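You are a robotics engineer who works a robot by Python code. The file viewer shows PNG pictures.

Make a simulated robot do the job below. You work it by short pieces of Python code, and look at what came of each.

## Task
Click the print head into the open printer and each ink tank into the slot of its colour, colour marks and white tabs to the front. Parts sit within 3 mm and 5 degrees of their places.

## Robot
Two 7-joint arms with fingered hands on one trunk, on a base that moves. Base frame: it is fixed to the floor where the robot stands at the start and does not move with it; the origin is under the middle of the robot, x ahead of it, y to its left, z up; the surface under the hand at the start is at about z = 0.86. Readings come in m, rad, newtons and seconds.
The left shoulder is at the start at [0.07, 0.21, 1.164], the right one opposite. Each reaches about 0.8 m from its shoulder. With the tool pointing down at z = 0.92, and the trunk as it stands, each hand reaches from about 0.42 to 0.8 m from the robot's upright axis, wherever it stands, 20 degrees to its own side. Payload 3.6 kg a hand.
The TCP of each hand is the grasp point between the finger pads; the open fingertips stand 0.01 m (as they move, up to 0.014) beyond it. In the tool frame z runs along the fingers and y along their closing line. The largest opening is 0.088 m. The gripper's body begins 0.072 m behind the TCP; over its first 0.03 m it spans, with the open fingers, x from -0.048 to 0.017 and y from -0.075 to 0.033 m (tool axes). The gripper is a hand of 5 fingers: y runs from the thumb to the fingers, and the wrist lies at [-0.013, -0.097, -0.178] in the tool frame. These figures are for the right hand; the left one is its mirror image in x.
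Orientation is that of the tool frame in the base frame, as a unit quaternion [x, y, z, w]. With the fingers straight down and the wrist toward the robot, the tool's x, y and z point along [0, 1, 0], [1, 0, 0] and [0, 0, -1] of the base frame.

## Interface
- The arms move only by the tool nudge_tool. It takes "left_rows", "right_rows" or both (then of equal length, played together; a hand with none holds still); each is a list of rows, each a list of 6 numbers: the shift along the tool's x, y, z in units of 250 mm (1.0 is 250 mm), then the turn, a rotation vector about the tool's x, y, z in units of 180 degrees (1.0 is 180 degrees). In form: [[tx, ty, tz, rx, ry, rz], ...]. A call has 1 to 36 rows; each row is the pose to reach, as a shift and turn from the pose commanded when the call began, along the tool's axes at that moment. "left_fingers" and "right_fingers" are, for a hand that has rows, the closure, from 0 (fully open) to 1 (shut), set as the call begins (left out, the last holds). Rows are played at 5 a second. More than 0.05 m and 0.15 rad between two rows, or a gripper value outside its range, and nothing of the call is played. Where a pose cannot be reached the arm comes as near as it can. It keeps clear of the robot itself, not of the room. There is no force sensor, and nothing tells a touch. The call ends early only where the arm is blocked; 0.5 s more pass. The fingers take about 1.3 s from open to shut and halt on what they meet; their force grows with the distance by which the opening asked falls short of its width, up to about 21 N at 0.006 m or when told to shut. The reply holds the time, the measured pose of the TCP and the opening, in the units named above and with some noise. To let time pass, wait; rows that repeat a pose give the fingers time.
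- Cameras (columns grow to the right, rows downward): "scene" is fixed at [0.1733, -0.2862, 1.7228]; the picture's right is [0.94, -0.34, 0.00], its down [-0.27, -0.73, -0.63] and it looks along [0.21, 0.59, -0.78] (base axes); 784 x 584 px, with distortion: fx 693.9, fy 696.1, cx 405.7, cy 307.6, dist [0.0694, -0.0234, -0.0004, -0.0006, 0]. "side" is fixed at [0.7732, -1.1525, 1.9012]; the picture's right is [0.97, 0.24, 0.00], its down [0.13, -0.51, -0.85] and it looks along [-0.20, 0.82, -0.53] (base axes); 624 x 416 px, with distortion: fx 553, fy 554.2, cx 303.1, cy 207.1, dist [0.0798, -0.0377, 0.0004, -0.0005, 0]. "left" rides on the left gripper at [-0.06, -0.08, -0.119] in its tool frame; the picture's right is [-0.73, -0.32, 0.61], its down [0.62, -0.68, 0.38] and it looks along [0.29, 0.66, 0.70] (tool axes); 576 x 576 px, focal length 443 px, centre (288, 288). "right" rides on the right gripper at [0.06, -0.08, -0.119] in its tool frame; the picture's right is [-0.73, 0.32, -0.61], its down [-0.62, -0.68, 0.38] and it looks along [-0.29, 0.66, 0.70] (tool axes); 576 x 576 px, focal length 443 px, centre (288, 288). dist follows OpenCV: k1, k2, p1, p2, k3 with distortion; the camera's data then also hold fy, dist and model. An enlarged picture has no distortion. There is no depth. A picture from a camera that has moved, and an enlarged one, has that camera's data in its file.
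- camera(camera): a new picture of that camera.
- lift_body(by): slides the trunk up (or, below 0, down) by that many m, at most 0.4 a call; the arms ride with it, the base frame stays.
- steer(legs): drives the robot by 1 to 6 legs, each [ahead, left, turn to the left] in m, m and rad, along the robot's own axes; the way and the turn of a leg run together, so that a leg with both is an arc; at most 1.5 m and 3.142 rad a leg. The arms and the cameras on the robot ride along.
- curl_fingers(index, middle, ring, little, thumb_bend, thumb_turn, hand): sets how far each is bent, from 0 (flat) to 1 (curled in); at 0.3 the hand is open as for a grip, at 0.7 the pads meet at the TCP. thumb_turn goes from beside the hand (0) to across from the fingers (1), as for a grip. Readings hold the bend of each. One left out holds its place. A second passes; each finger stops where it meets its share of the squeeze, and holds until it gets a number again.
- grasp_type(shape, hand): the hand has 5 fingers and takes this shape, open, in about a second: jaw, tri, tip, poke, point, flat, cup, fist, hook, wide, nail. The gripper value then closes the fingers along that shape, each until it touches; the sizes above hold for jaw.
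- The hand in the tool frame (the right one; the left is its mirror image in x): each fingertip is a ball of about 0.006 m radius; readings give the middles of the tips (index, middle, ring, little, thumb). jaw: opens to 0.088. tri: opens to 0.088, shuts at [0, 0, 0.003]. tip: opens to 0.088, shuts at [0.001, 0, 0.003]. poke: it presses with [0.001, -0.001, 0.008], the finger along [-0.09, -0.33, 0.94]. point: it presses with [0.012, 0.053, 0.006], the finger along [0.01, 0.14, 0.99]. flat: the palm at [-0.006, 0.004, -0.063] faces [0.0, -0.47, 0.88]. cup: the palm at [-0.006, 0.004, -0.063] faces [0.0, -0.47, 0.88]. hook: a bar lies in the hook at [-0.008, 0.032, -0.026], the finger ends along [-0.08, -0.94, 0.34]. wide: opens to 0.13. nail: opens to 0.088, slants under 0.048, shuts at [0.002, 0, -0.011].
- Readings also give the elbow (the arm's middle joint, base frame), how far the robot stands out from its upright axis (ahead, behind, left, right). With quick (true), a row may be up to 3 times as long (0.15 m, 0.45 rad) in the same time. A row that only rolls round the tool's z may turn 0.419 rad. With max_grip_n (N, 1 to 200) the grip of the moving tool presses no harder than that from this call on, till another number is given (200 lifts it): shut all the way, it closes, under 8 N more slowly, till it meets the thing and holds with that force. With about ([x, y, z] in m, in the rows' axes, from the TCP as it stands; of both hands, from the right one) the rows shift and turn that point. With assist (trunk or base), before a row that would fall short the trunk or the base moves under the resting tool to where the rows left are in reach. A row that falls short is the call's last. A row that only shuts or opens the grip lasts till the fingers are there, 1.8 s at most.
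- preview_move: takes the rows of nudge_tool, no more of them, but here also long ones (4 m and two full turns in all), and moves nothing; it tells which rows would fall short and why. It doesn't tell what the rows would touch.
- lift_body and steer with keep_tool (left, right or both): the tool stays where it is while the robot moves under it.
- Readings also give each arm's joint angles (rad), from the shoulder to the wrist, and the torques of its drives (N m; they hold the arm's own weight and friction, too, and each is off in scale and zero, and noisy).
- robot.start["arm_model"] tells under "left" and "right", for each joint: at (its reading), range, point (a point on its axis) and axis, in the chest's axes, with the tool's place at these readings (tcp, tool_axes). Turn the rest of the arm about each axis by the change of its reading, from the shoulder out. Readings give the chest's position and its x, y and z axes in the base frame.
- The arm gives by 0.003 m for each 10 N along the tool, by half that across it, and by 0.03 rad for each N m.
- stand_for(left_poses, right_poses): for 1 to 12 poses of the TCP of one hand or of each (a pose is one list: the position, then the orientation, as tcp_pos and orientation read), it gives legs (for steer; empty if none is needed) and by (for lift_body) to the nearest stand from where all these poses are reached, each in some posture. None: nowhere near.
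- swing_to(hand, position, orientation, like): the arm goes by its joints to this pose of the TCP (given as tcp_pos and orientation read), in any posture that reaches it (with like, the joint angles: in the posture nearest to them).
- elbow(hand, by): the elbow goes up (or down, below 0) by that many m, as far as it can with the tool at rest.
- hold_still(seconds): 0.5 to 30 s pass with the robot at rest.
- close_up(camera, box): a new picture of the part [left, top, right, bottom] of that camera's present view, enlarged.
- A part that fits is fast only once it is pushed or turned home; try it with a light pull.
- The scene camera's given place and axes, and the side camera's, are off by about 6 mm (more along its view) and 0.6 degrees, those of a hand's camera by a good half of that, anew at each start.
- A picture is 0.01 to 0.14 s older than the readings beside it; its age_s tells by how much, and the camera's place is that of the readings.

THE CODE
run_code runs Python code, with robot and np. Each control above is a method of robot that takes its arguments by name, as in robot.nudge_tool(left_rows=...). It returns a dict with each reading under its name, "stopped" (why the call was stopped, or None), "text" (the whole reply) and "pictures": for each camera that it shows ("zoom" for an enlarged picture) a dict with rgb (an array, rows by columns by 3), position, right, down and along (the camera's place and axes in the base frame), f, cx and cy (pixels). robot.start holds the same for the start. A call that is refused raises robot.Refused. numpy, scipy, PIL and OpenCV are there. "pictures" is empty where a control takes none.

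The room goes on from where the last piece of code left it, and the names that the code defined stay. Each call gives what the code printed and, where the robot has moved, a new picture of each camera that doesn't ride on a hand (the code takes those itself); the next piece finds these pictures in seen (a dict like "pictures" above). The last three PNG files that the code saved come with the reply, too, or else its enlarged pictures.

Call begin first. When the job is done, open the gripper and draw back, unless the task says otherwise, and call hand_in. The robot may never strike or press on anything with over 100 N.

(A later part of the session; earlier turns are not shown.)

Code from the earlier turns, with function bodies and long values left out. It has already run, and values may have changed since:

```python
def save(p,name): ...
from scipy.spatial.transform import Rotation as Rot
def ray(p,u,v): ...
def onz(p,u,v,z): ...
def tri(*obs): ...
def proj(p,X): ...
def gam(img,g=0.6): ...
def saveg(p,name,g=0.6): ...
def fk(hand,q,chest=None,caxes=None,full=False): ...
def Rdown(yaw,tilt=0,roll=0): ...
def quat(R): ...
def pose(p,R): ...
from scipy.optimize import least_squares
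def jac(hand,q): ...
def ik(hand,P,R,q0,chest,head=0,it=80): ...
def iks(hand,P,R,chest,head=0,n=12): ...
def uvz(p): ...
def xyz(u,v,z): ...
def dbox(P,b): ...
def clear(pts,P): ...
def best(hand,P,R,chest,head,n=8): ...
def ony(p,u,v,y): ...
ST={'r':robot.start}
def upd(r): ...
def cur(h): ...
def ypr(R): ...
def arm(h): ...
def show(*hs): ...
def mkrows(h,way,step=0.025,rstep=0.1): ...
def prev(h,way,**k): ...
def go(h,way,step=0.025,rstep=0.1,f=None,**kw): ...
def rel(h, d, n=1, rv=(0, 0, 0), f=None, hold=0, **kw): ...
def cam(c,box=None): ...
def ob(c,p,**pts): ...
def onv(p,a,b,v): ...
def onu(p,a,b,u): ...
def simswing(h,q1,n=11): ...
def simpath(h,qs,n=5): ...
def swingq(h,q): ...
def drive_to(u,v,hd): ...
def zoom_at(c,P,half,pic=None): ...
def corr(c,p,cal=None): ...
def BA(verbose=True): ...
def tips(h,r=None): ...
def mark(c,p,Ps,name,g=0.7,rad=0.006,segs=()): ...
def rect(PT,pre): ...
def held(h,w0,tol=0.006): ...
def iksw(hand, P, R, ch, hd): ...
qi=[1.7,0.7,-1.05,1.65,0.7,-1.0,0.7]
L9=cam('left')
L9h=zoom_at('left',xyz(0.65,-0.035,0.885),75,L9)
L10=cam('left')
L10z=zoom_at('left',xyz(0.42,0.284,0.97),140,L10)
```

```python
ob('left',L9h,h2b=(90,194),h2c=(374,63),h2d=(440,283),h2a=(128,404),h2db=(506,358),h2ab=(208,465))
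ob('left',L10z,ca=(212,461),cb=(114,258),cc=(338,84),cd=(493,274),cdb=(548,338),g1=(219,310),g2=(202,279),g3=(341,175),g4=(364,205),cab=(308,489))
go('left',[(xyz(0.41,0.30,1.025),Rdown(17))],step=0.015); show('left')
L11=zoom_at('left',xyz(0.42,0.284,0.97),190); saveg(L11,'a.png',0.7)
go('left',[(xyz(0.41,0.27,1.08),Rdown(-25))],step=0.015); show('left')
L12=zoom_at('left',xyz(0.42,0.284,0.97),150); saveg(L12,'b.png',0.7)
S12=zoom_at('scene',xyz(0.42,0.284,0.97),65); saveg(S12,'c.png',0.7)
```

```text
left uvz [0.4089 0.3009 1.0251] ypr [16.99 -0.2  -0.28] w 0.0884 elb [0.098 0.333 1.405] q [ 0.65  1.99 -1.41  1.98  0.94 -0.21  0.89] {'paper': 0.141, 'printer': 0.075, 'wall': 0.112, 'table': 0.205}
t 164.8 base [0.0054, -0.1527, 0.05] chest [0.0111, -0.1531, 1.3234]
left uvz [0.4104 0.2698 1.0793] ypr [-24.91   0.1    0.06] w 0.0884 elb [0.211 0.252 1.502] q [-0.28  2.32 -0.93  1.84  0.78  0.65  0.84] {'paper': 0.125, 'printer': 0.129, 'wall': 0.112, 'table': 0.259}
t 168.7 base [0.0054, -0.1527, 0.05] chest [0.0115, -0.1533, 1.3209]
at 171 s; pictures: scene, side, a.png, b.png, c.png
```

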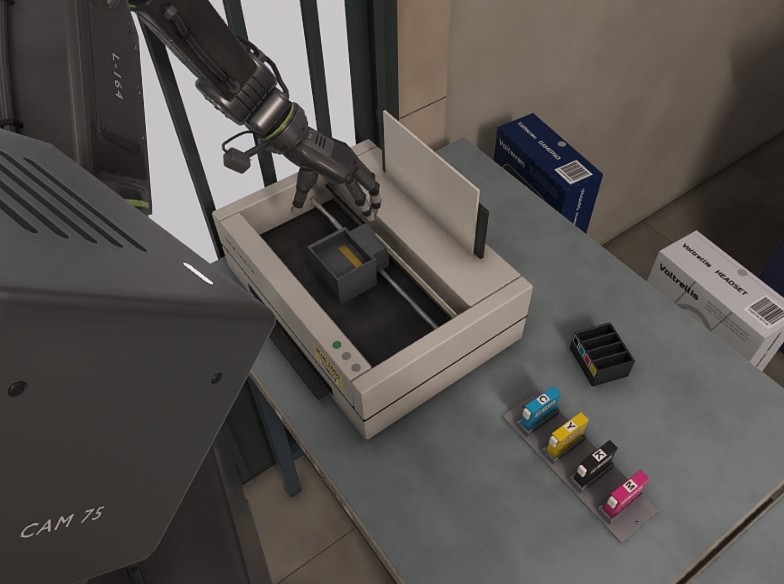

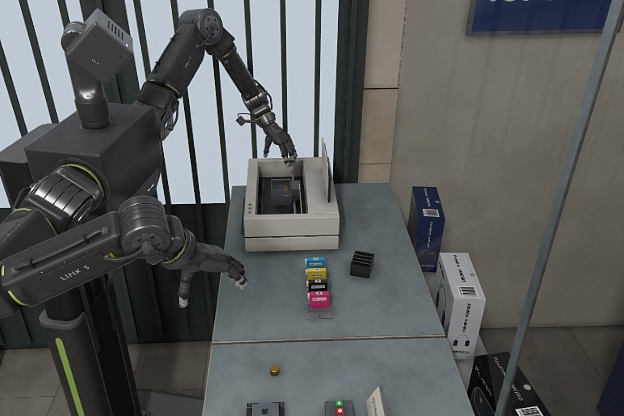

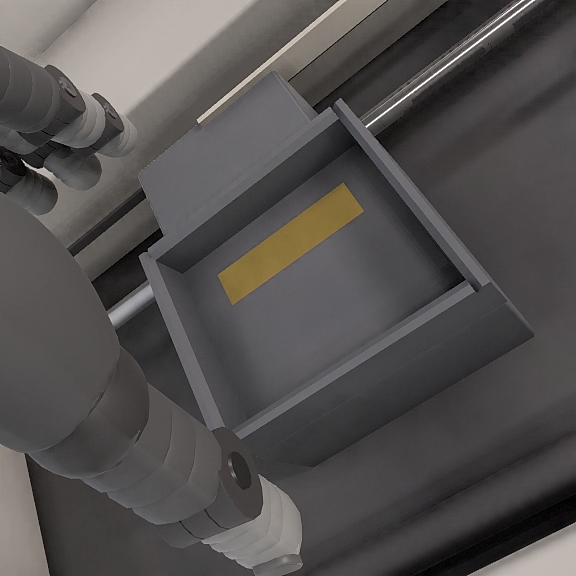

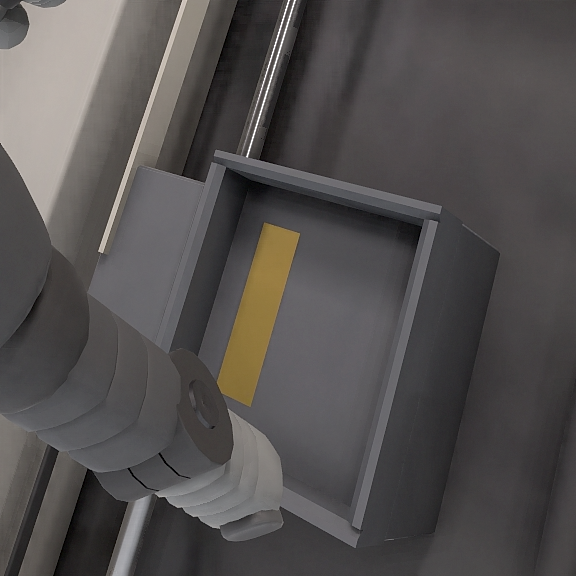

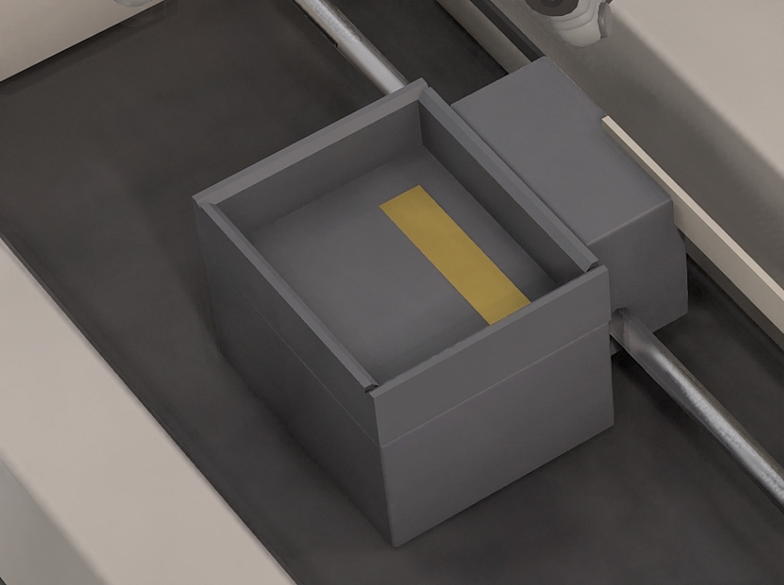

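```python
ob('left',L11,cb=(139,254),cc=(340,98),cd=(493,283),cdb=(535,335),g1=(233,305),g2=(218,274),g3=(344,183),g4=(364,210),cab=(314,467))
ob('left',L12,cc=(215,150),cd=(441,206),ca=(356,547),cdb=(500,253),cab=(434,533),g3=(263,223),g4=(300,233),g1=(250,407))
ob('scene',S12,ca=(192,197),cb=(421,78),cc=(608,268),cd=(373,397),cdb=(395,547),ccb=(613,425),g1=(379,206),g2=(419,185))
PT=BA()
cc_,cy1,cy2=rect(PT,'c'); hc,y1,y2=rect(PT,'h2')
for n in PT:
    if n[0] in 'cgCYKM' or n[:2]=='h2': print(n,uvz(PT[n]))
go('left',[(xyz(0.41,0.27,1.08),Rdown(17))]); show('left')
prev('left',[(xyz(0.42,0.1,1.08),Rdown(17)),(xyz(0.50,0.0,1.07),Rdown(10)),(xyz(0.62,-0.04,1.0),Rdown(-2))])
```

```text
res right Yb [-0.7 -1. ]
  res right Cc [1.1 1.3]
rms 0.40538557462702424
scene [-2.  -0.3  1.1] [-0.47  0.03  0.54]
side [-0.6  4.9 -1.1] [ 0.03  0.19 -0.05]
left [-1.7  0.3  3.9] [-0.37  0.05  0.02]
right [ 1.5 -1.4  2.1] [-0.11  0.08  0.03]
c centre [0.4225 0.2841 0.9793] len 0.0671 0.0798 yaw 16.48 106.38
h2 centre [ 0.6545 -0.0345  0.9019] len 0.0582 0.071 yaw -2.17 87.44
Cb [ 0.5398 -0.0448  0.9199]
Cc [ 0.5394 -0.0589  0.9196]
Kb [ 0.5385 -0.1447  0.9201]
Kc [ 0.538  -0.1586  0.9197]
Mb [ 0.5378 -0.1947  0.92  ]
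Mc [ 0.5377 -0.2083  0.9194]
Yb [ 0.5394 -0.0945  0.9197]
Yc [ 0.5389 -0.1085  0.9195]
ca [0.3894 0.3243 0.9794]
cab [0.3902 0.3239 0.9218]
cb [0.4565 0.3237 0.9794]
cc [0.4556 0.2439 0.979 ]
ccb [0.4553 0.245  0.9206]
cd [0.3886 0.2446 0.9793]
cdb [0.3895 0.2454 0.9215]
g1 [0.432  0.3091 0.9613]
g2 [0.4437 0.3088 0.9616]
g3 [0.4442 0.2593 0.9598]
g4 [0.4311 0.2591 0.9621]
h2a [0.639  0.0085 0.9018]
h2ab [0.639  0.0086 0.8617]
h2b [ 0.6938 -0.0107  0.9017]
h2c [ 0.6702 -0.0775  0.9018]
h2cb [ 0.6697 -0.0783  0.8616]
h2d [ 0.6151 -0.0585  0.9023]
h2db [ 0.6154 -0.0589  0.8616]
left uvz [0.4089 0.2705 1.08  ] ypr [16.83  0.32  0.05] w 0.0884 elb [0.09  0.319 1.443] q [ 0.53  2.13 -1.19  2.12  1.11 -0.29  0.84] {'paper': 0.145, 'printer': 0.129, 'wall': 0.128, 'table': 0.259}
t 175.6 base [0.0054, -0.1527, 0.05] chest [0.0101, -0.1545, 1.3206]
preview 19 every row is in reach
left fingertips at the last pose, as now bent (base frame): [[0.656, 0.138, 1.0], [0.657, 0.152, 0.999], [0.658, 0.166, 1.002], [0.656, 0.179, 1.018], [0.557, 0.146, 1.001]]
at 176 s; pictures: scene, side
```

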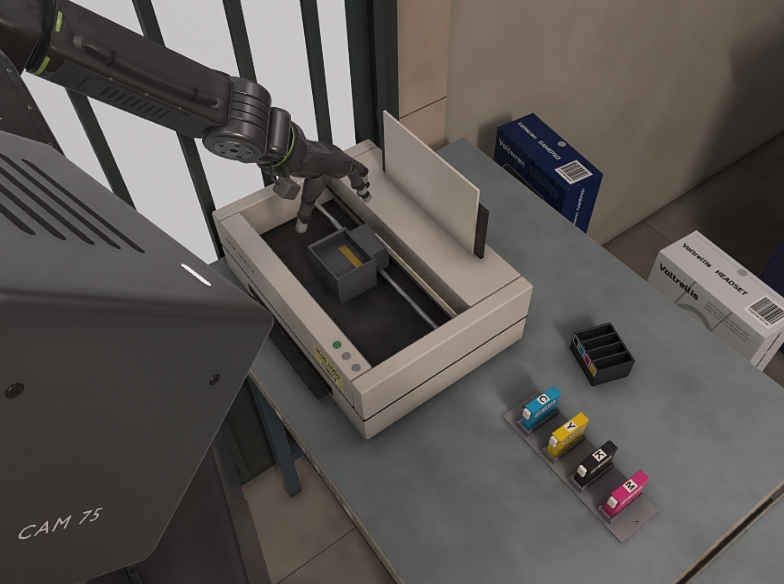

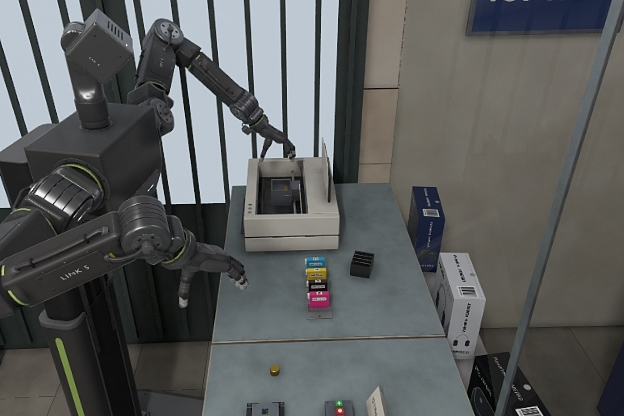

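```python
go('left',[(xyz(0.42,0.1,1.08),Rdown(17)),(xyz(0.50,0.0,1.07),Rdown(10)),(xyz(0.62,-0.04,1.0),Rdown(-2))]); show('left')
yw=(y1+y2-90)/2; Rg=Rdown(yw); Pg=np.r_[hc[:2],0.885]-0.007*Rg[:,0]
go('left',[(Pg+[0,0,0.045],Rg)],step=0.015); show('left')
p=cam('left'); 
def boxsegs(c,R,dims):
    # c centre of top face, R columns: length axes
    a,b,h=dims; C=[c+R@np.array([sx*a/2,sy*b/2,-k*h]) for k in(0,1) for sx,sy in((-1,1),(1,1),(1,-1),(-1,-1))]
    return C,[(C[i],C[(i+1)%4]) for i in range(4)]+[(C[4+i],C[4+(i+1)%4]) for i in range(4)]+[(C[i],C[i+4]) for i in range(4)]
Rz=lambda a: Rot.from_euler('z',a,degrees=True).as_matrix()
HD=(0.0582,0.071,0.0402)
mark('left',p,tips('left'),'a.png',segs=boxsegs(hc,Rz(yw),HD)[1])
D4=zoom_at('side',cur('left')[0],60); mark('side',D4,tips('left'),'b.png')
```

```text
left uvz [ 0.6217 -0.0396  1.0036] ypr [-1.94 -0.24  0.09] w 0.0884 elb [0.317 0.199 1.201] q [ 0.92  0.85 -1.06  1.54  0.8  -0.99  0.61] {'paper': 0.069, 'printer': 0.079, 'wall': 0.246, 'table': 0.181}
t 183.0 base [0.0054, -0.1527, 0.05] chest [0.0111, -0.1537, 1.321]
left uvz [ 0.6539 -0.0407  0.9271] ypr [-2.27  0.24 -0.09] w 0.0884 elb [0.327 0.159 1.175] q [ 0.9   0.7  -1.12  1.19  0.83 -0.78  0.47] {'paper': 0.056, 'printer': 0.037, 'wall': 0.288, 'table': 0.109}
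t 185.3 base [0.0054, -0.1527, 0.05] chest [0.0119, -0.1543, 1.3231]
at 187 s; pictures: scene, side, a.png, b.png
```

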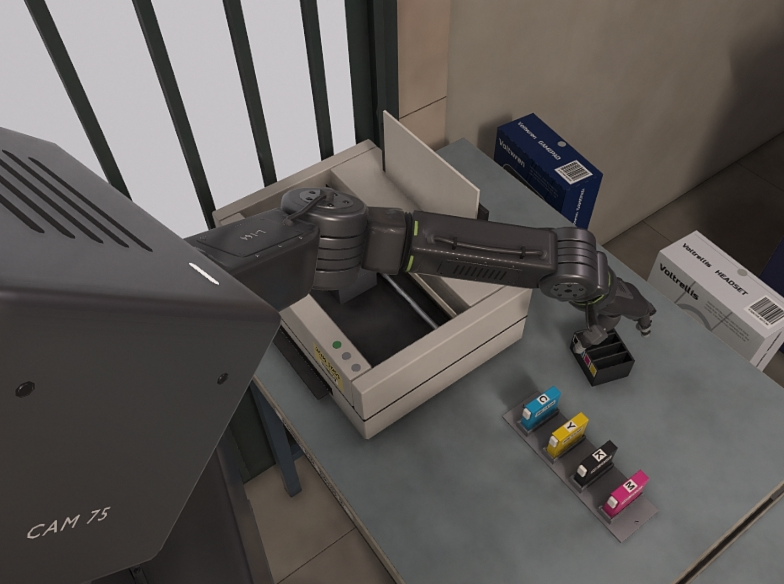

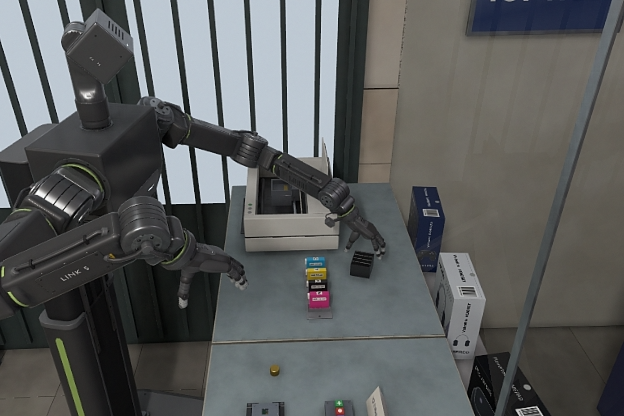

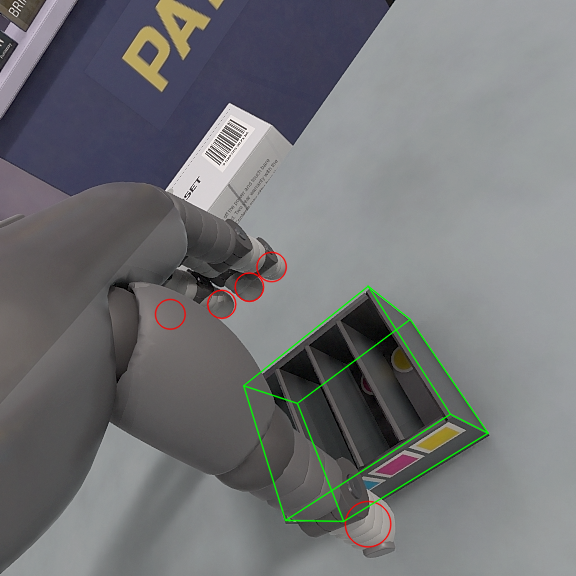

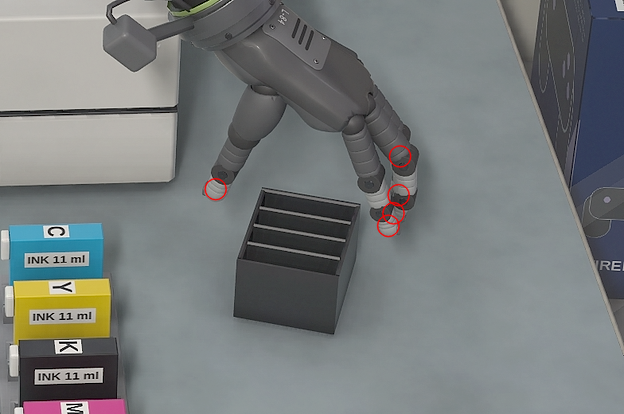

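```python
go('left',[(Pg,Rg)],step=0.012); show('left')
r=rel('left',[0,0,0],f=1.0,hold=3); held('left',0.058); print(r['left_bend'])
p=cam('left'); mark('left',p,[],'a.png',segs=boxsegs(hc,Rz(yw),HD)[1])
r=rel('left',[0,0,0.006],n=2,hold=8); held('left',0.058)
r=rel('left',[0,-0.02,0.002],n=2,hold=1); held('left',0.058)
r=rel('left',[0,0.02,0],n=2,hold=4); held('left',0.058); show('left')
L13=cam('left',[200,200,576,576]); saveg(L13,'b.png',0.7)
D13=zoom_at('side',cur('left')[0],50); saveg(D13,'c.png'); r13=ST['r']
```

```text
left uvz [ 0.6536 -0.0418  0.8874] ypr [-2.27 -0.24 -0.08] w 0.0884 elb [0.324 0.143 1.158] q [ 0.85  0.63 -1.12  1.06  0.81 -0.67  0.44] {'paper': 0.061, 'printer': 0.027, 'wall': 0.304, 'table': 0.067}
t 191.3 base [0.0054, -0.1527, 0.05] chest [0.0119, -0.1544, 1.3231]
  w 0.0564 [ 0.0249  0.0034  0.0257  0.0027  0.0245  0.0005  0.0242 -0.0099 -0.0411  0.0027]
[0.53, 0.53, 0.53, 0.55, 0.36, 0.98]
  w 0.0562 [ 0.0249  0.0034  0.0248  0.0036  0.0245  0.0005  0.0254 -0.0092 -0.0412  0.0033]
  w 0.0564 [ 0.0254  0.0028  0.0248  0.0036  0.0245  0.0005  0.0254 -0.0092 -0.0412  0.0033]
  w 0.056 [ 0.025   0.0032  0.0259  0.0036  0.0245  0.0005  0.0254 -0.0092 -0.0412  0.0033]
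left uvz [ 0.6531 -0.0406  0.8944] ypr [-2.27 -0.25 -0.24] w 0.056 elb [0.32  0.148 1.161] q [ 0.85  0.65 -1.1   1.1   0.81 -0.7   0.44] {'paper': 0.06, 'printer': 0.028, 'wall': 0.3, 'table': 0.075}
t 201.1 base [0.0054, -0.1527, 0.05] chest [0.012, -0.1543, 1.3231]
at 203 s; pictures: scene, side, a.png, b.png, c.png
```

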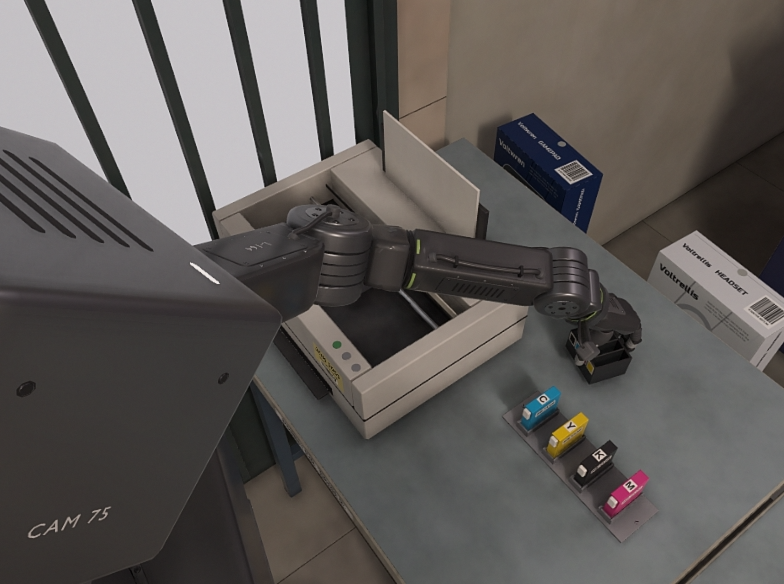

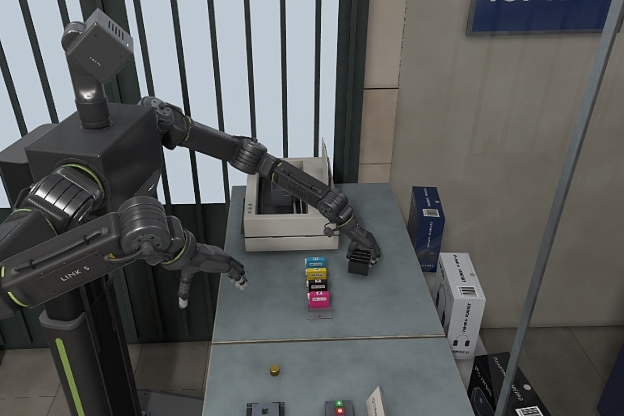

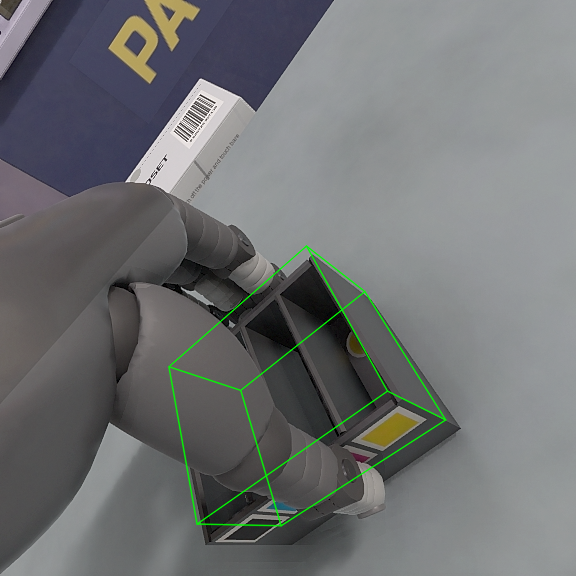

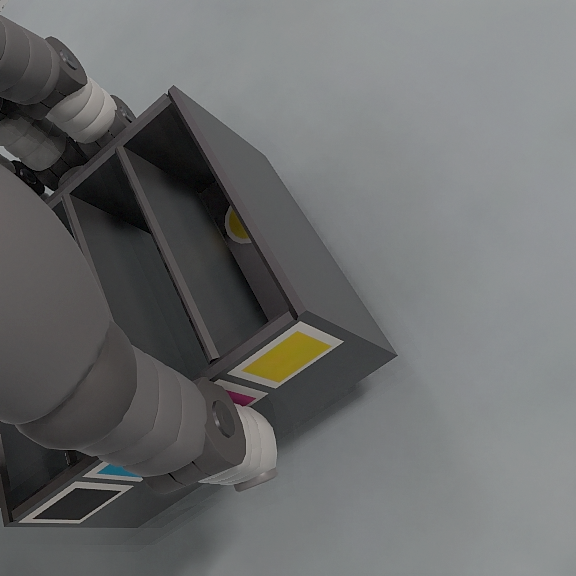

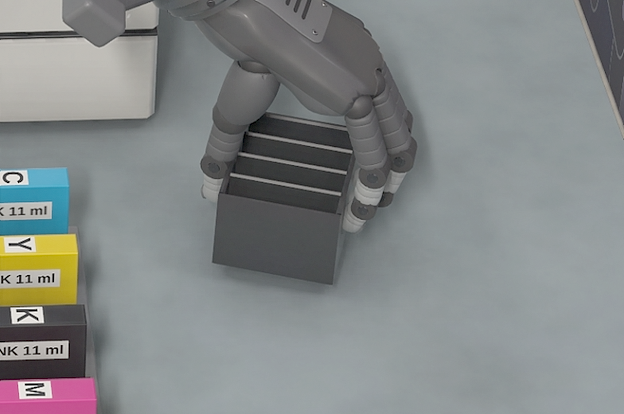

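```python
def boxpts(dims):
    a,b,h=dims; d={}
    for n,(sx,sy) in zip('abcd',((-1,1),(1,1),(1,-1),(-1,-1))):
        d[n]=np.array([sx*a/2,sy*b/2,0]); d[n+'b']=np.array([sx*a/2,sy*b/2,-h])
    return d
HM=boxpts(HD)
def fitpose(model,views,c0,R0,verbose=True):
    def res(x):
        R=Rot.from_rotvec(x[3:]).as_matrix()@R0; out=[]
        for c,p,pts,w in views:
            q=corr(c,p)
            for n,uv in pts.items():
                P=c0+x[:3]+R@model[n]; out+=list(w*(proj(q,P)-uv)/q['f']*np.linalg.norm(P-q['position'])*1000)
        return np.array(out)
    s=least_squares(res,np.zeros(6),x_scale=0.01); R=Rot.from_rotvec(s.x[3:]).as_matrix()@R0; c=c0+s.x[:3]
    if verbose: print('fit',uvz(c),'yaw,pitch,roll',Rot.from_matrix(R).as_euler('ZYX',degrees=True).round(2),'res mm',s.fun.round(1))
    return c,R
P,R=cur('left')
c1,R1_=fitpose(HM,[('left',L13,dict(c=(174,85),d=(306,311),db=(397,354),cb=(266,156),a=(4,526),ab=(136,527)),1)],hc,Rz(yw))
c2,R2_=fitpose(HM,[('left',L13,dict(c=(174,85),d=(306,311),db=(397,354),cb=(266,156),a=(4,526),ab=(136,527)),1),('side',D13,dict(d=(218,194),c=(341,214),cb=(333,285),db=(212,263)),0.5)],hc,Rz(yw))
INH=(R.T@(c1-P),R.T@R1_); print(INH)
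def tool_for(c,Ro,inh=None):
    t,Rr=inh or INH; Rt=Ro@Rr.T; return c-Rt@t,Rt
CY=16.43
for P_,R_ in [(xyz(0.645,-0.045,0.96),Rdown(0)),(xyz(0.58,-0.04,1.05),Rdown(8)),(xyz(0.46,0.06,1.06),Rdown(15)),(xyz(0.43,0.17,1.05),Rdown(17))]:
    go('left',[(P_,R_)],step=0.014,rstep=0.06)
    if not held('left',0.056): print('LOST'); break
show('left')
```

```text
fit [ 0.6491 -0.0317  0.91  ] yaw,pitch,roll [-1.17  1.59  0.05] res mm [-0.  -0.2  0.1 -0.1  0.   0.6 -0.4 -0.1  0.1 -0.2  0.2  0.1]
fit [ 0.6491 -0.0317  0.9097] yaw,pitch,roll [-1.13  1.48  0.15] res mm [ 0.  -0.1  0.2 -0.1 -0.   0.5 -0.4 -0.1  0.3 -0.3  0.3 -0.   0.1 -0.1 -0.   0.5  0.1 -0.5  0.1 -0.7]
(array([ 0.007 , -0.0067, -0.0156]), array([[ 0.0193,  0.9998, -0.0045],
       [ 0.9993, -0.0192,  0.0321],
       [ 0.032 , -0.0051, -0.9995]]))
  w 0.0545 [ 0.025   0.0032  0.0253  0.0038  0.0245  0.0005  0.0239 -0.0103 -0.0416  0.0026]
  w 0.0545 [ 0.025   0.0032  0.0253  0.0038  0.0245  0.0005  0.0246 -0.0109 -0.0416  0.0026]
  w 0.0543 [ 0.0252  0.0041  0.0253  0.0038  0.0252  0.      0.0248 -0.0102 -0.0416  0.0026]
  w 0.0548 [ 0.0252  0.0041  0.0253  0.0038  0.0252 -0.0003  0.0246 -0.0104 -0.0416  0.0026]
left uvz [0.4302 0.17   1.0515] ypr [16.93  0.16  0.02] w 0.0548 elb [0.132 0.336 1.379] q [ 0.62  1.86 -1.13  2.28  0.71 -0.68  1.25] {'paper': 0.121, 'printer': 0.101, 'wall': 0.11, 'table': 0.231}
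t 215.0 base [0.0054, -0.1527, 0.05] chest [0.0097, -0.1538, 1.3204]
at 215 s; pictures: scene, side
```

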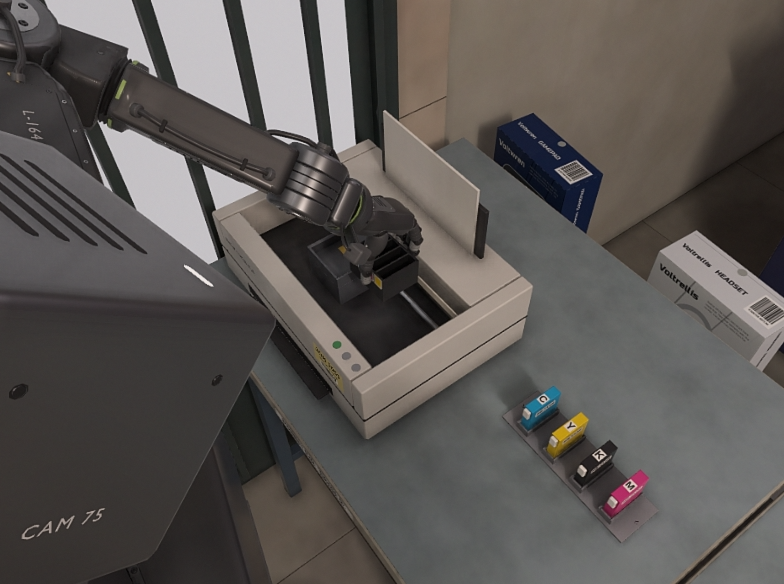

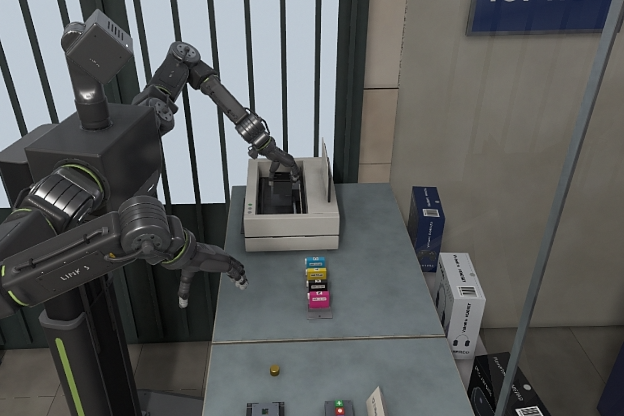

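```python
Pt,Rt=tool_for(np.r_[cc_[:2],1.0275],Rz(CY))
go('left',[(Pt+[0,0,0.025],Rt)],step=0.014,rstep=0.06); held('left',0.056)
go('left',[(Pt,Rt)],step=0.008); held('left',0.056); show('left'); print(uvz(Pt),ypr(Rt))
def headnow():
    P,R=cur('left'); return P+R@INH[0],R@INH[1]
CD=(0.0671,0.0798,0.058); CM=boxpts(CD)
def look3(segs=True,half=55):
    c,R=headnow(); print('pred',uvz(c),Rot.from_matrix(R).as_euler('ZYX',degrees=True).round(2))
    C=boxsegs(c,R,HD)[0]+boxsegs(cc_,Rz(CY),CD)[0]
    a=cam('left',[180,180,576,576]); b=zoom_at('scene',xyz(0.42,0.284,0.995),65); d=zoom_at('side',xyz(0.42,0.284,0.995),50)
    for cn,p,n in(('left',a,'a.png'),('scene',b,'b.png'),('side',d,'c.png')): mark(cn,p,C if segs else [],n,rad=0.0001)
    return a,b,d
La,Sa,Da=look3()
```

```text
w 0.0539 [ 0.0253  0.0037  0.0253  0.0038  0.0248  0.0002  0.0246 -0.0104 -0.0416  0.0026]
  w 0.054 [ 0.0246  0.0045  0.0253  0.0038  0.0254 -0.0004  0.0246 -0.0104 -0.0416  0.0026]
left uvz [0.4289 0.2751 1.0125] ypr [14.96 -2.   -0.34] w 0.054 elb [0.116 0.335 1.389] q [ 0.6   1.92 -1.35  1.98  0.67 -0.24  1.14] {'paper': 0.126, 'printer': 0.06, 'wall': 0.11, 'table': 0.19}
t 222.2 base [0.0054, -0.1527, 0.05] chest [0.0097, -0.1536, 1.3204]
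[0.4295 0.2768 1.0121] [15.3309 -1.8414 -0.2579]
pred [0.4219 0.2825 1.0279] [16.06 -0.15 -0.09]
at 224 s; pictures: scene, side, a.png, b.png, c.png
```

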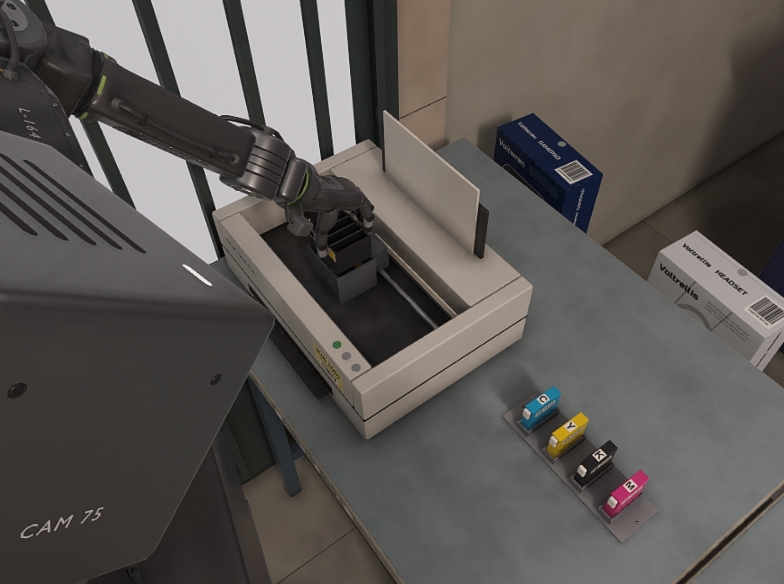

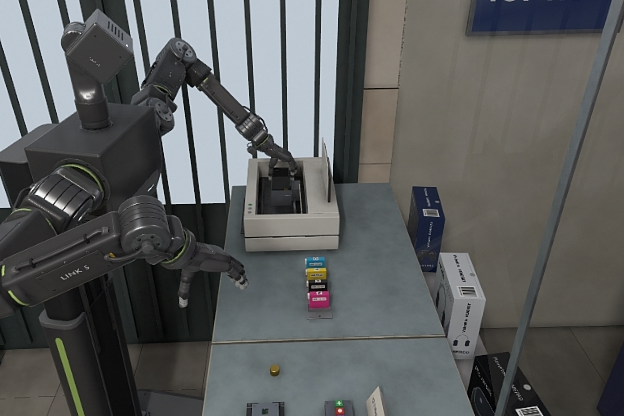

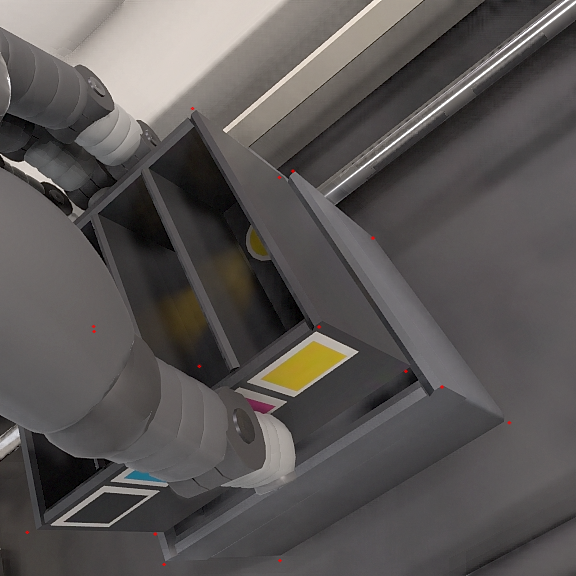

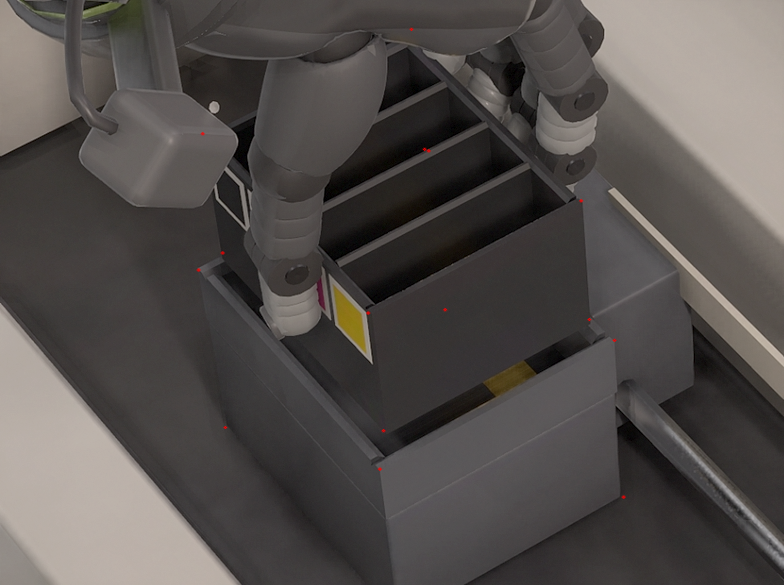

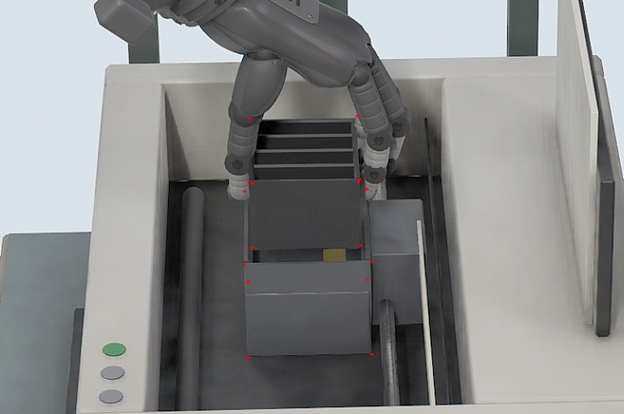

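```python
c,R=headnow()
vl=('left',La,dict(c=(196,110),d=(320,323),db=(410,368),a=(38,529),ab=(161,531),cb=(284,179)),1)
vs=('scene',Sa,dict(c=(581,200),d=(369,313),db=(384,432),cb=(590,320)),0.7)
vd=('side',Da,dict(c=(360,180),d=(250,182),cb=(360,245),db=(251,248)),0.5)
c1,R1_=fitpose(HM,[vl],c,R); c2,R2_=fitpose(HM,[vl,vs,vd],c,R)
fitpose(CM,[('left',La,dict(c=(293,172),d=(441,388),db=(505,420),a=(167,562),ab=(279,557)),1)],cc_,Rz(CY))
print(uvz(cc_))
```

```text
fit [0.4228 0.2824 1.0254] yaw,pitch,roll [16.31  0.47 -0.65] res mm [ 0.1  0.1  0.2  0.1 -0.2  0.1 -0.4 -0.2  0.5  0.1 -0.2 -0.2]
fit [0.4223 0.2825 1.0264] yaw,pitch,roll [16.16  0.27 -1.12] res mm [-0.4 -0.2 -0.1  0.3 -0.1  0.2 -0.9  0.3  0.4  0.3 -0.3 -0.7  0.2  0.4  0.1  0.1  0.3  0.3  0.2  0.6  0.1  0.1 -0.2  0.   0.2  0.7  0.   0.3]
fit [0.4231 0.2846 0.9774] yaw,pitch,roll [16.45 -0.74  0.26] res mm [-0.1  0.2  0.1 -0.2  0.1  0.1 -0.1  0.1 -0.  -0.2]
[0.4225 0.2841 0.9793]
at 224 s; pictures: none, as the robot has not moved
```

```python
P,R=cur('left'); INH=(R.T@(c2-P),R.T@R2_)
rel('left',[0.0004,0.0021,-0.0045],n=3,rv=(0.8,0,0.2),hold=2); held('left',0.055); show('left')
La,Sa,Da=look3(False)
```

```text
w 0.0541 [ 0.0246  0.0045  0.0242  0.0044  0.0254 -0.0004  0.0239 -0.0095 -0.0416  0.0026]
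left uvz [0.4295 0.279  1.0072] ypr [15.04 -1.67  0.27] w 0.0541 elb [0.117 0.338 1.385] q [ 0.62  1.91 -1.37  1.97  0.65 -0.25  1.15] {'paper': 0.125, 'printer': 0.055, 'wall': 0.109, 'table': 0.185}
t 227.5 base [0.0054, -0.1527, 0.05] chest [0.0098, -0.1535, 1.3204]
pred [0.423  0.2862 1.0212] [16.26  0.59 -0.5 ]
at 230 s; pictures: scene, side, a.png, b.png, c.png
```

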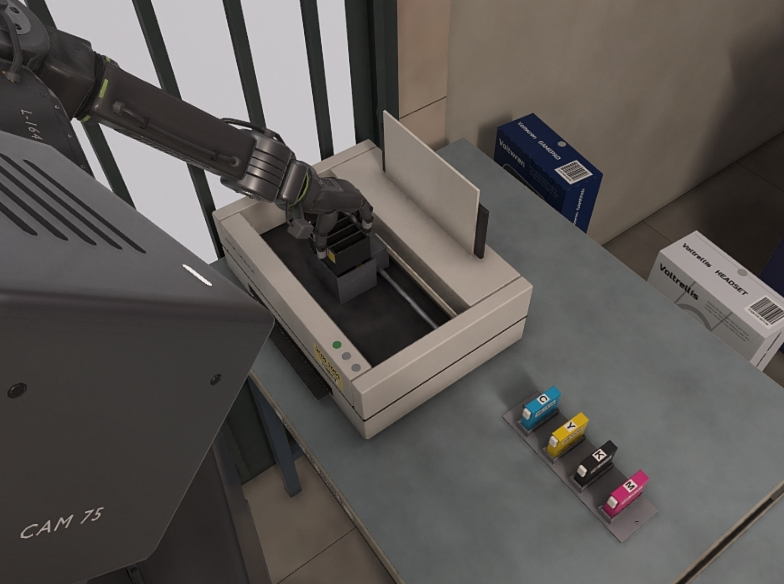

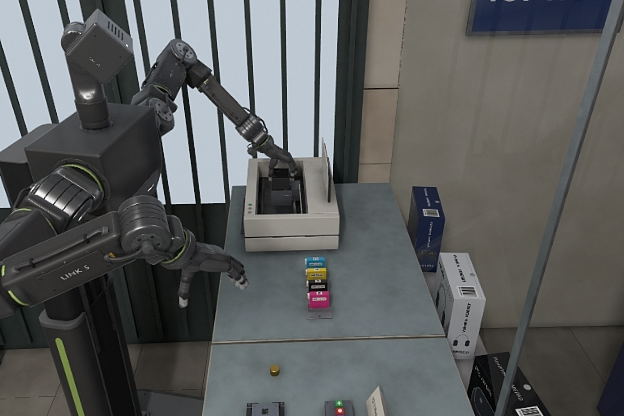

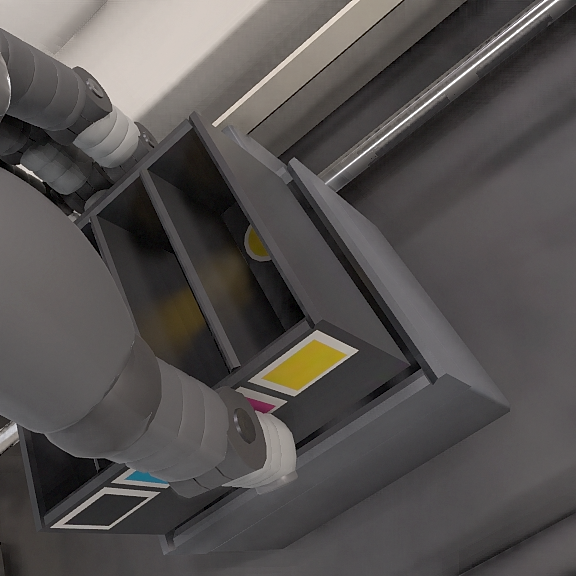

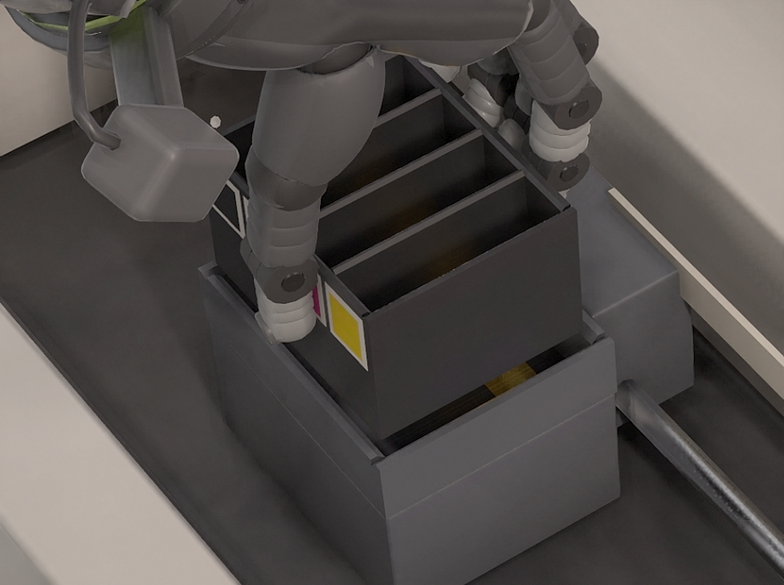

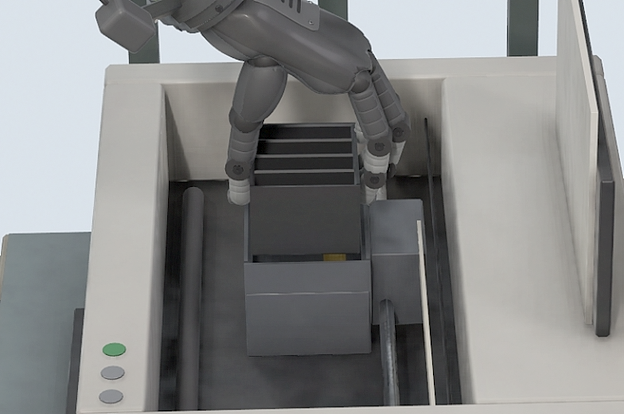

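```python
c,R=headnow()
vl=('left',La,dict(c=(195,111),d=(320,320),db=(411,366),a=(38,529),ab=(164,534),cb=(284,180)),1)
vs=('scene',Sa,dict(c=(576,209),d=(367,318),db=(380,440),cb=(582,333)),0.7)
vd=('side',Da,dict(c=(360,185),d=(250,186),cb=(360,253),db=(252,255)),0.5)
c1,R1_=fitpose(HM,[vl],c,R); c2,R2_=fitpose(HM,[vl,vs,vd],c,R); fitpose(HM,[vs,vd],c,R)
c3,R3_=fitpose(CM,[('left',La,dict(c=(294,157),d=(445,375),db=(510,408),a=(165,556),ab=(282,548)),1)],cc_,Rz(CY))
print('bottom rel (left cam)',uvz(c1+R1_@[0,0,-HD[2]]-c3),' all',uvz(c2+R2_@[0,0,-HD[2]]-cc_))
print(uvz(tri((corr('scene',Sa),*(380,440)),(corr('side',Da),*(252,255)))[0]-tri((corr('scene',Sa),*(380,466)),(corr('side',Da),*(245,263)))[0]))
```

```text
fit [0.4225 0.2867 1.0202] yaw,pitch,roll [16.93  1.46 -0.04] res mm [ 0.1  0.   0.1 -0.1 -0.2  0.2 -0.1 -0.   0.3  0.  -0.2 -0.2]
fit [0.4225 0.2866 1.0206] yaw,pitch,roll [16.93  1.44 -0.39] res mm [-0.2 -0.2 -0.1 -0.2 -0.1  0.  -0.2  0.1  0.4 -0.  -0.2 -0.5 -0.3  0.3 -0.3  0.3 -0.5 -0.1 -0.4 -0.3  0.3  0.7  0.2  0.5  0.   0.2 -0.3 -0.2]
fit [0.4221 0.2858 1.0211] yaw,pitch,roll [17.11  1.4  -1.94] res mm [-0.1 -0.  -0.2  0.1  0.1  0.1  0.2 -0.2  0.2  0.2  0.1  0.1 -0.   0.  -0.4 -0.3]
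fit [0.4228 0.2864 0.9769] yaw,pitch,roll [16.28 -0.97  0.36] res mm [-0.5  0.2  0.2 -0.   0.4  0.1  0.2 -0.2 -0.3 -0.1]
bottom rel (left cam) [-0.0013  0.0002  0.0031]  all [-0.0011  0.0022  0.0011]
[0.0038 0.0054 0.0017]
at 230 s; pictures: none, as the robot has not moved
```

```python
rel('left',[0.0006,-0.0012,0],n=2,rv=(0.3,-1.2,-0.4),hold=1); show('left')
print(ST['r']['left_joint torques'])
rel('left',[0,0,-0.011],n=8,hold=1); held('left',0.055); show('left'); print(ST['r']['left_joint torques'])
La,Sa,Da=look3(False)
```

```text
left uvz [0.4298 0.2787 1.0076] ypr [15.02 -2.81  0.86] w 0.0545 elb [0.112 0.336 1.381] q [ 0.68  1.91 -1.42  1.98  0.58 -0.26  1.19] {'paper': 0.126, 'printer': 0.054, 'wall': 0.108, 'table': 0.184}
t 232.6 base [0.0054, -0.1527, 0.05] chest [0.0096, -0.1535, 1.3204]
[3.26, 9.94, 4.31, 0.23, -0.23, 0.31, 0.07]
  w 0.0545 [ 0.0246  0.0045  0.0252  0.0031  0.0254 -0.0004  0.0245 -0.0106 -0.0406  0.0034]
left uvz [0.4294 0.2763 0.9984] ypr [14.93 -2.92  1.09] w 0.0545 elb [0.116 0.337 1.372] q [ 0.72  1.88 -1.47  1.97  0.53 -0.27  1.22] {'paper': 0.127, 'printer': 0.045, 'wall': 0.107, 'table': 0.175}
t 234.8 base [0.0054, -0.1527, 0.05] chest [0.0093, -0.1542, 1.3205]
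[1.18, 8.38, 3.41, -0.15, -0.01, 0.24, -0.01]
pred [0.4225 0.2833 1.0123] [16.18 -0.68  0.29]
at 237 s; pictures: scene, side, a.png, b.png, c.png
```

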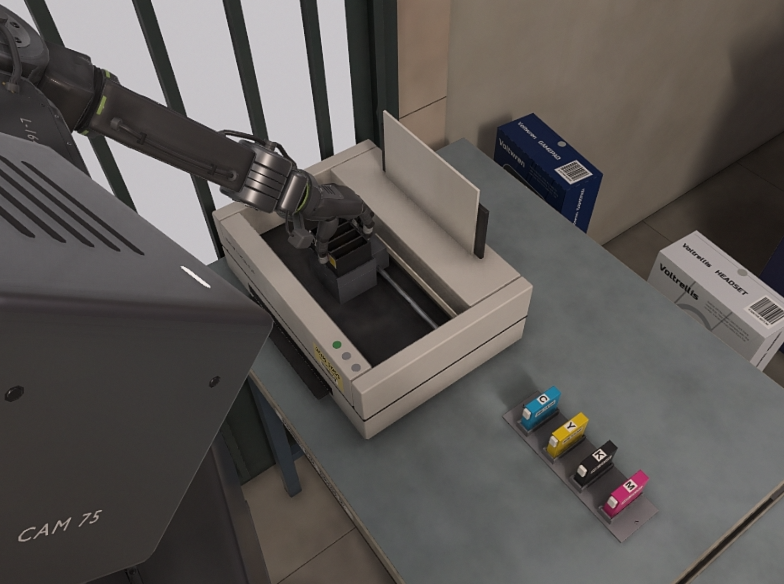

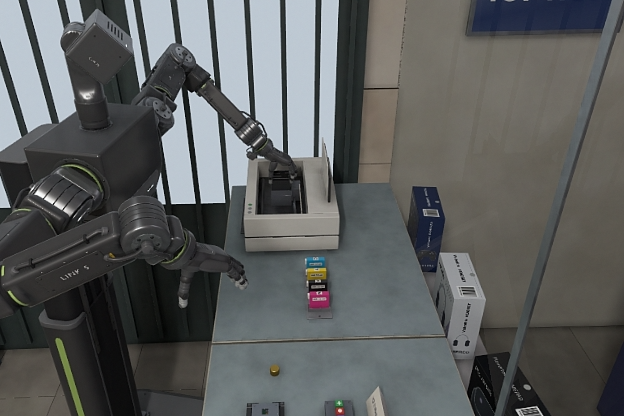

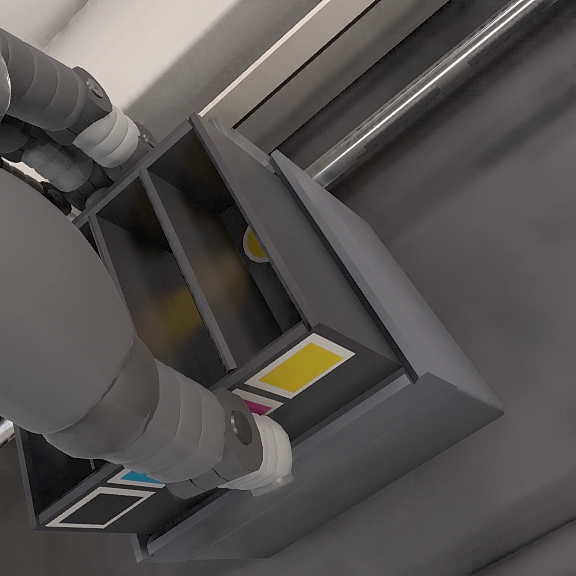

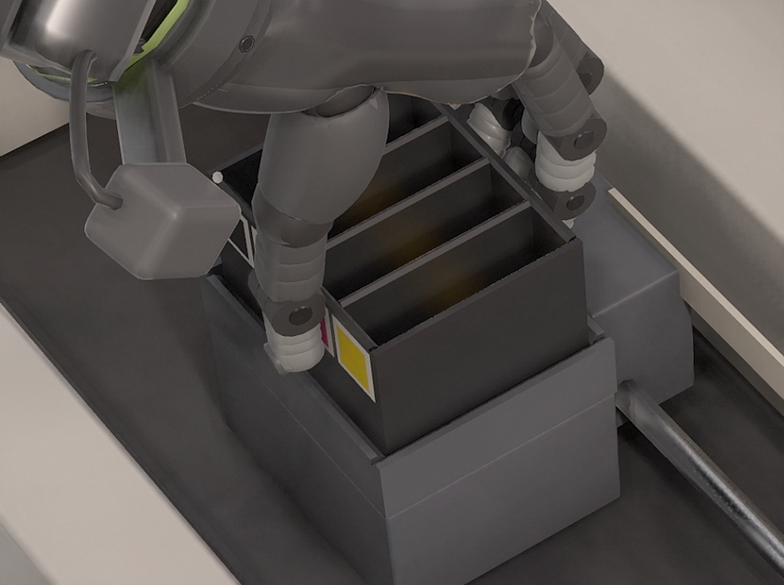

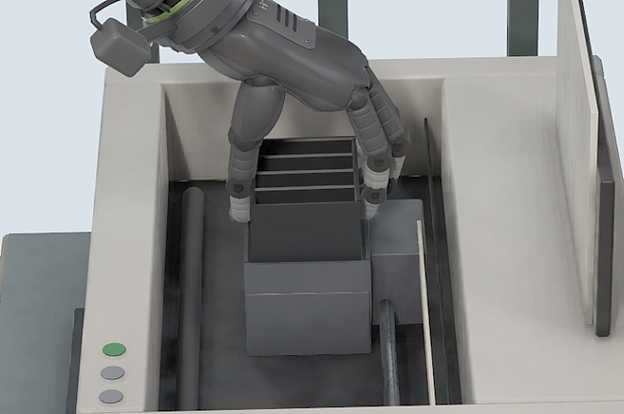

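```python
rel('left',[0,0.0005,-0.005],n=4,hold=1); held('left',0.055); show('left'); print(ST['r']['left_joint torques'])
rel('left',[0,0,0],f=0.12,hold=3); held('left',0.055)
rel('left',[-0.003,0,0],n=1); rel('left',[0,0,0.045],n=5); show('left')
La,Sa,Da=look3(False)
```

```text
w 0.0544 [ 0.0246  0.0045  0.0252  0.0031  0.0254 -0.0004  0.0245 -0.0106 -0.0406  0.0034]
left uvz [0.4306 0.277  0.9935] ypr [15.09 -3.13  0.81] w 0.0544 elb [0.118 0.34  1.368] q [ 0.75  1.87 -1.51  1.96  0.49 -0.26  1.25] {'paper': 0.126, 'printer': 0.041, 'wall': 0.105, 'table': 0.171}
t 240.2 base [0.0054, -0.1527, 0.05] chest [0.0093, -0.1529, 1.3211]
[2.13, 7.76, 2.83, -0.13, -0.17, 0.19, 0.08]
  w 0.0777 [ 0.0455  0.0037  0.0453  0.0032  0.0452  0.0013  0.0439 -0.0149 -0.0454  0.0032]
left uvz [0.4264 0.2782 1.0357] ypr [15.09 -3.2   0.72] w 0.0767 elb [0.104 0.332 1.405] q [ 0.59  1.99 -1.32  2.03  0.68 -0.24  1.15] {'paper': 0.128, 'printer': 0.082, 'wall': 0.114, 'table': 0.212}
t 247.1 base [0.0054, -0.1527, 0.05] chest [0.0121, -0.1528, 1.32]
pred [0.4195 0.2853 1.0495] [16.34 -0.95 -0.09]
at 249 s; pictures: scene, side, a.png, b.png, c.png
```

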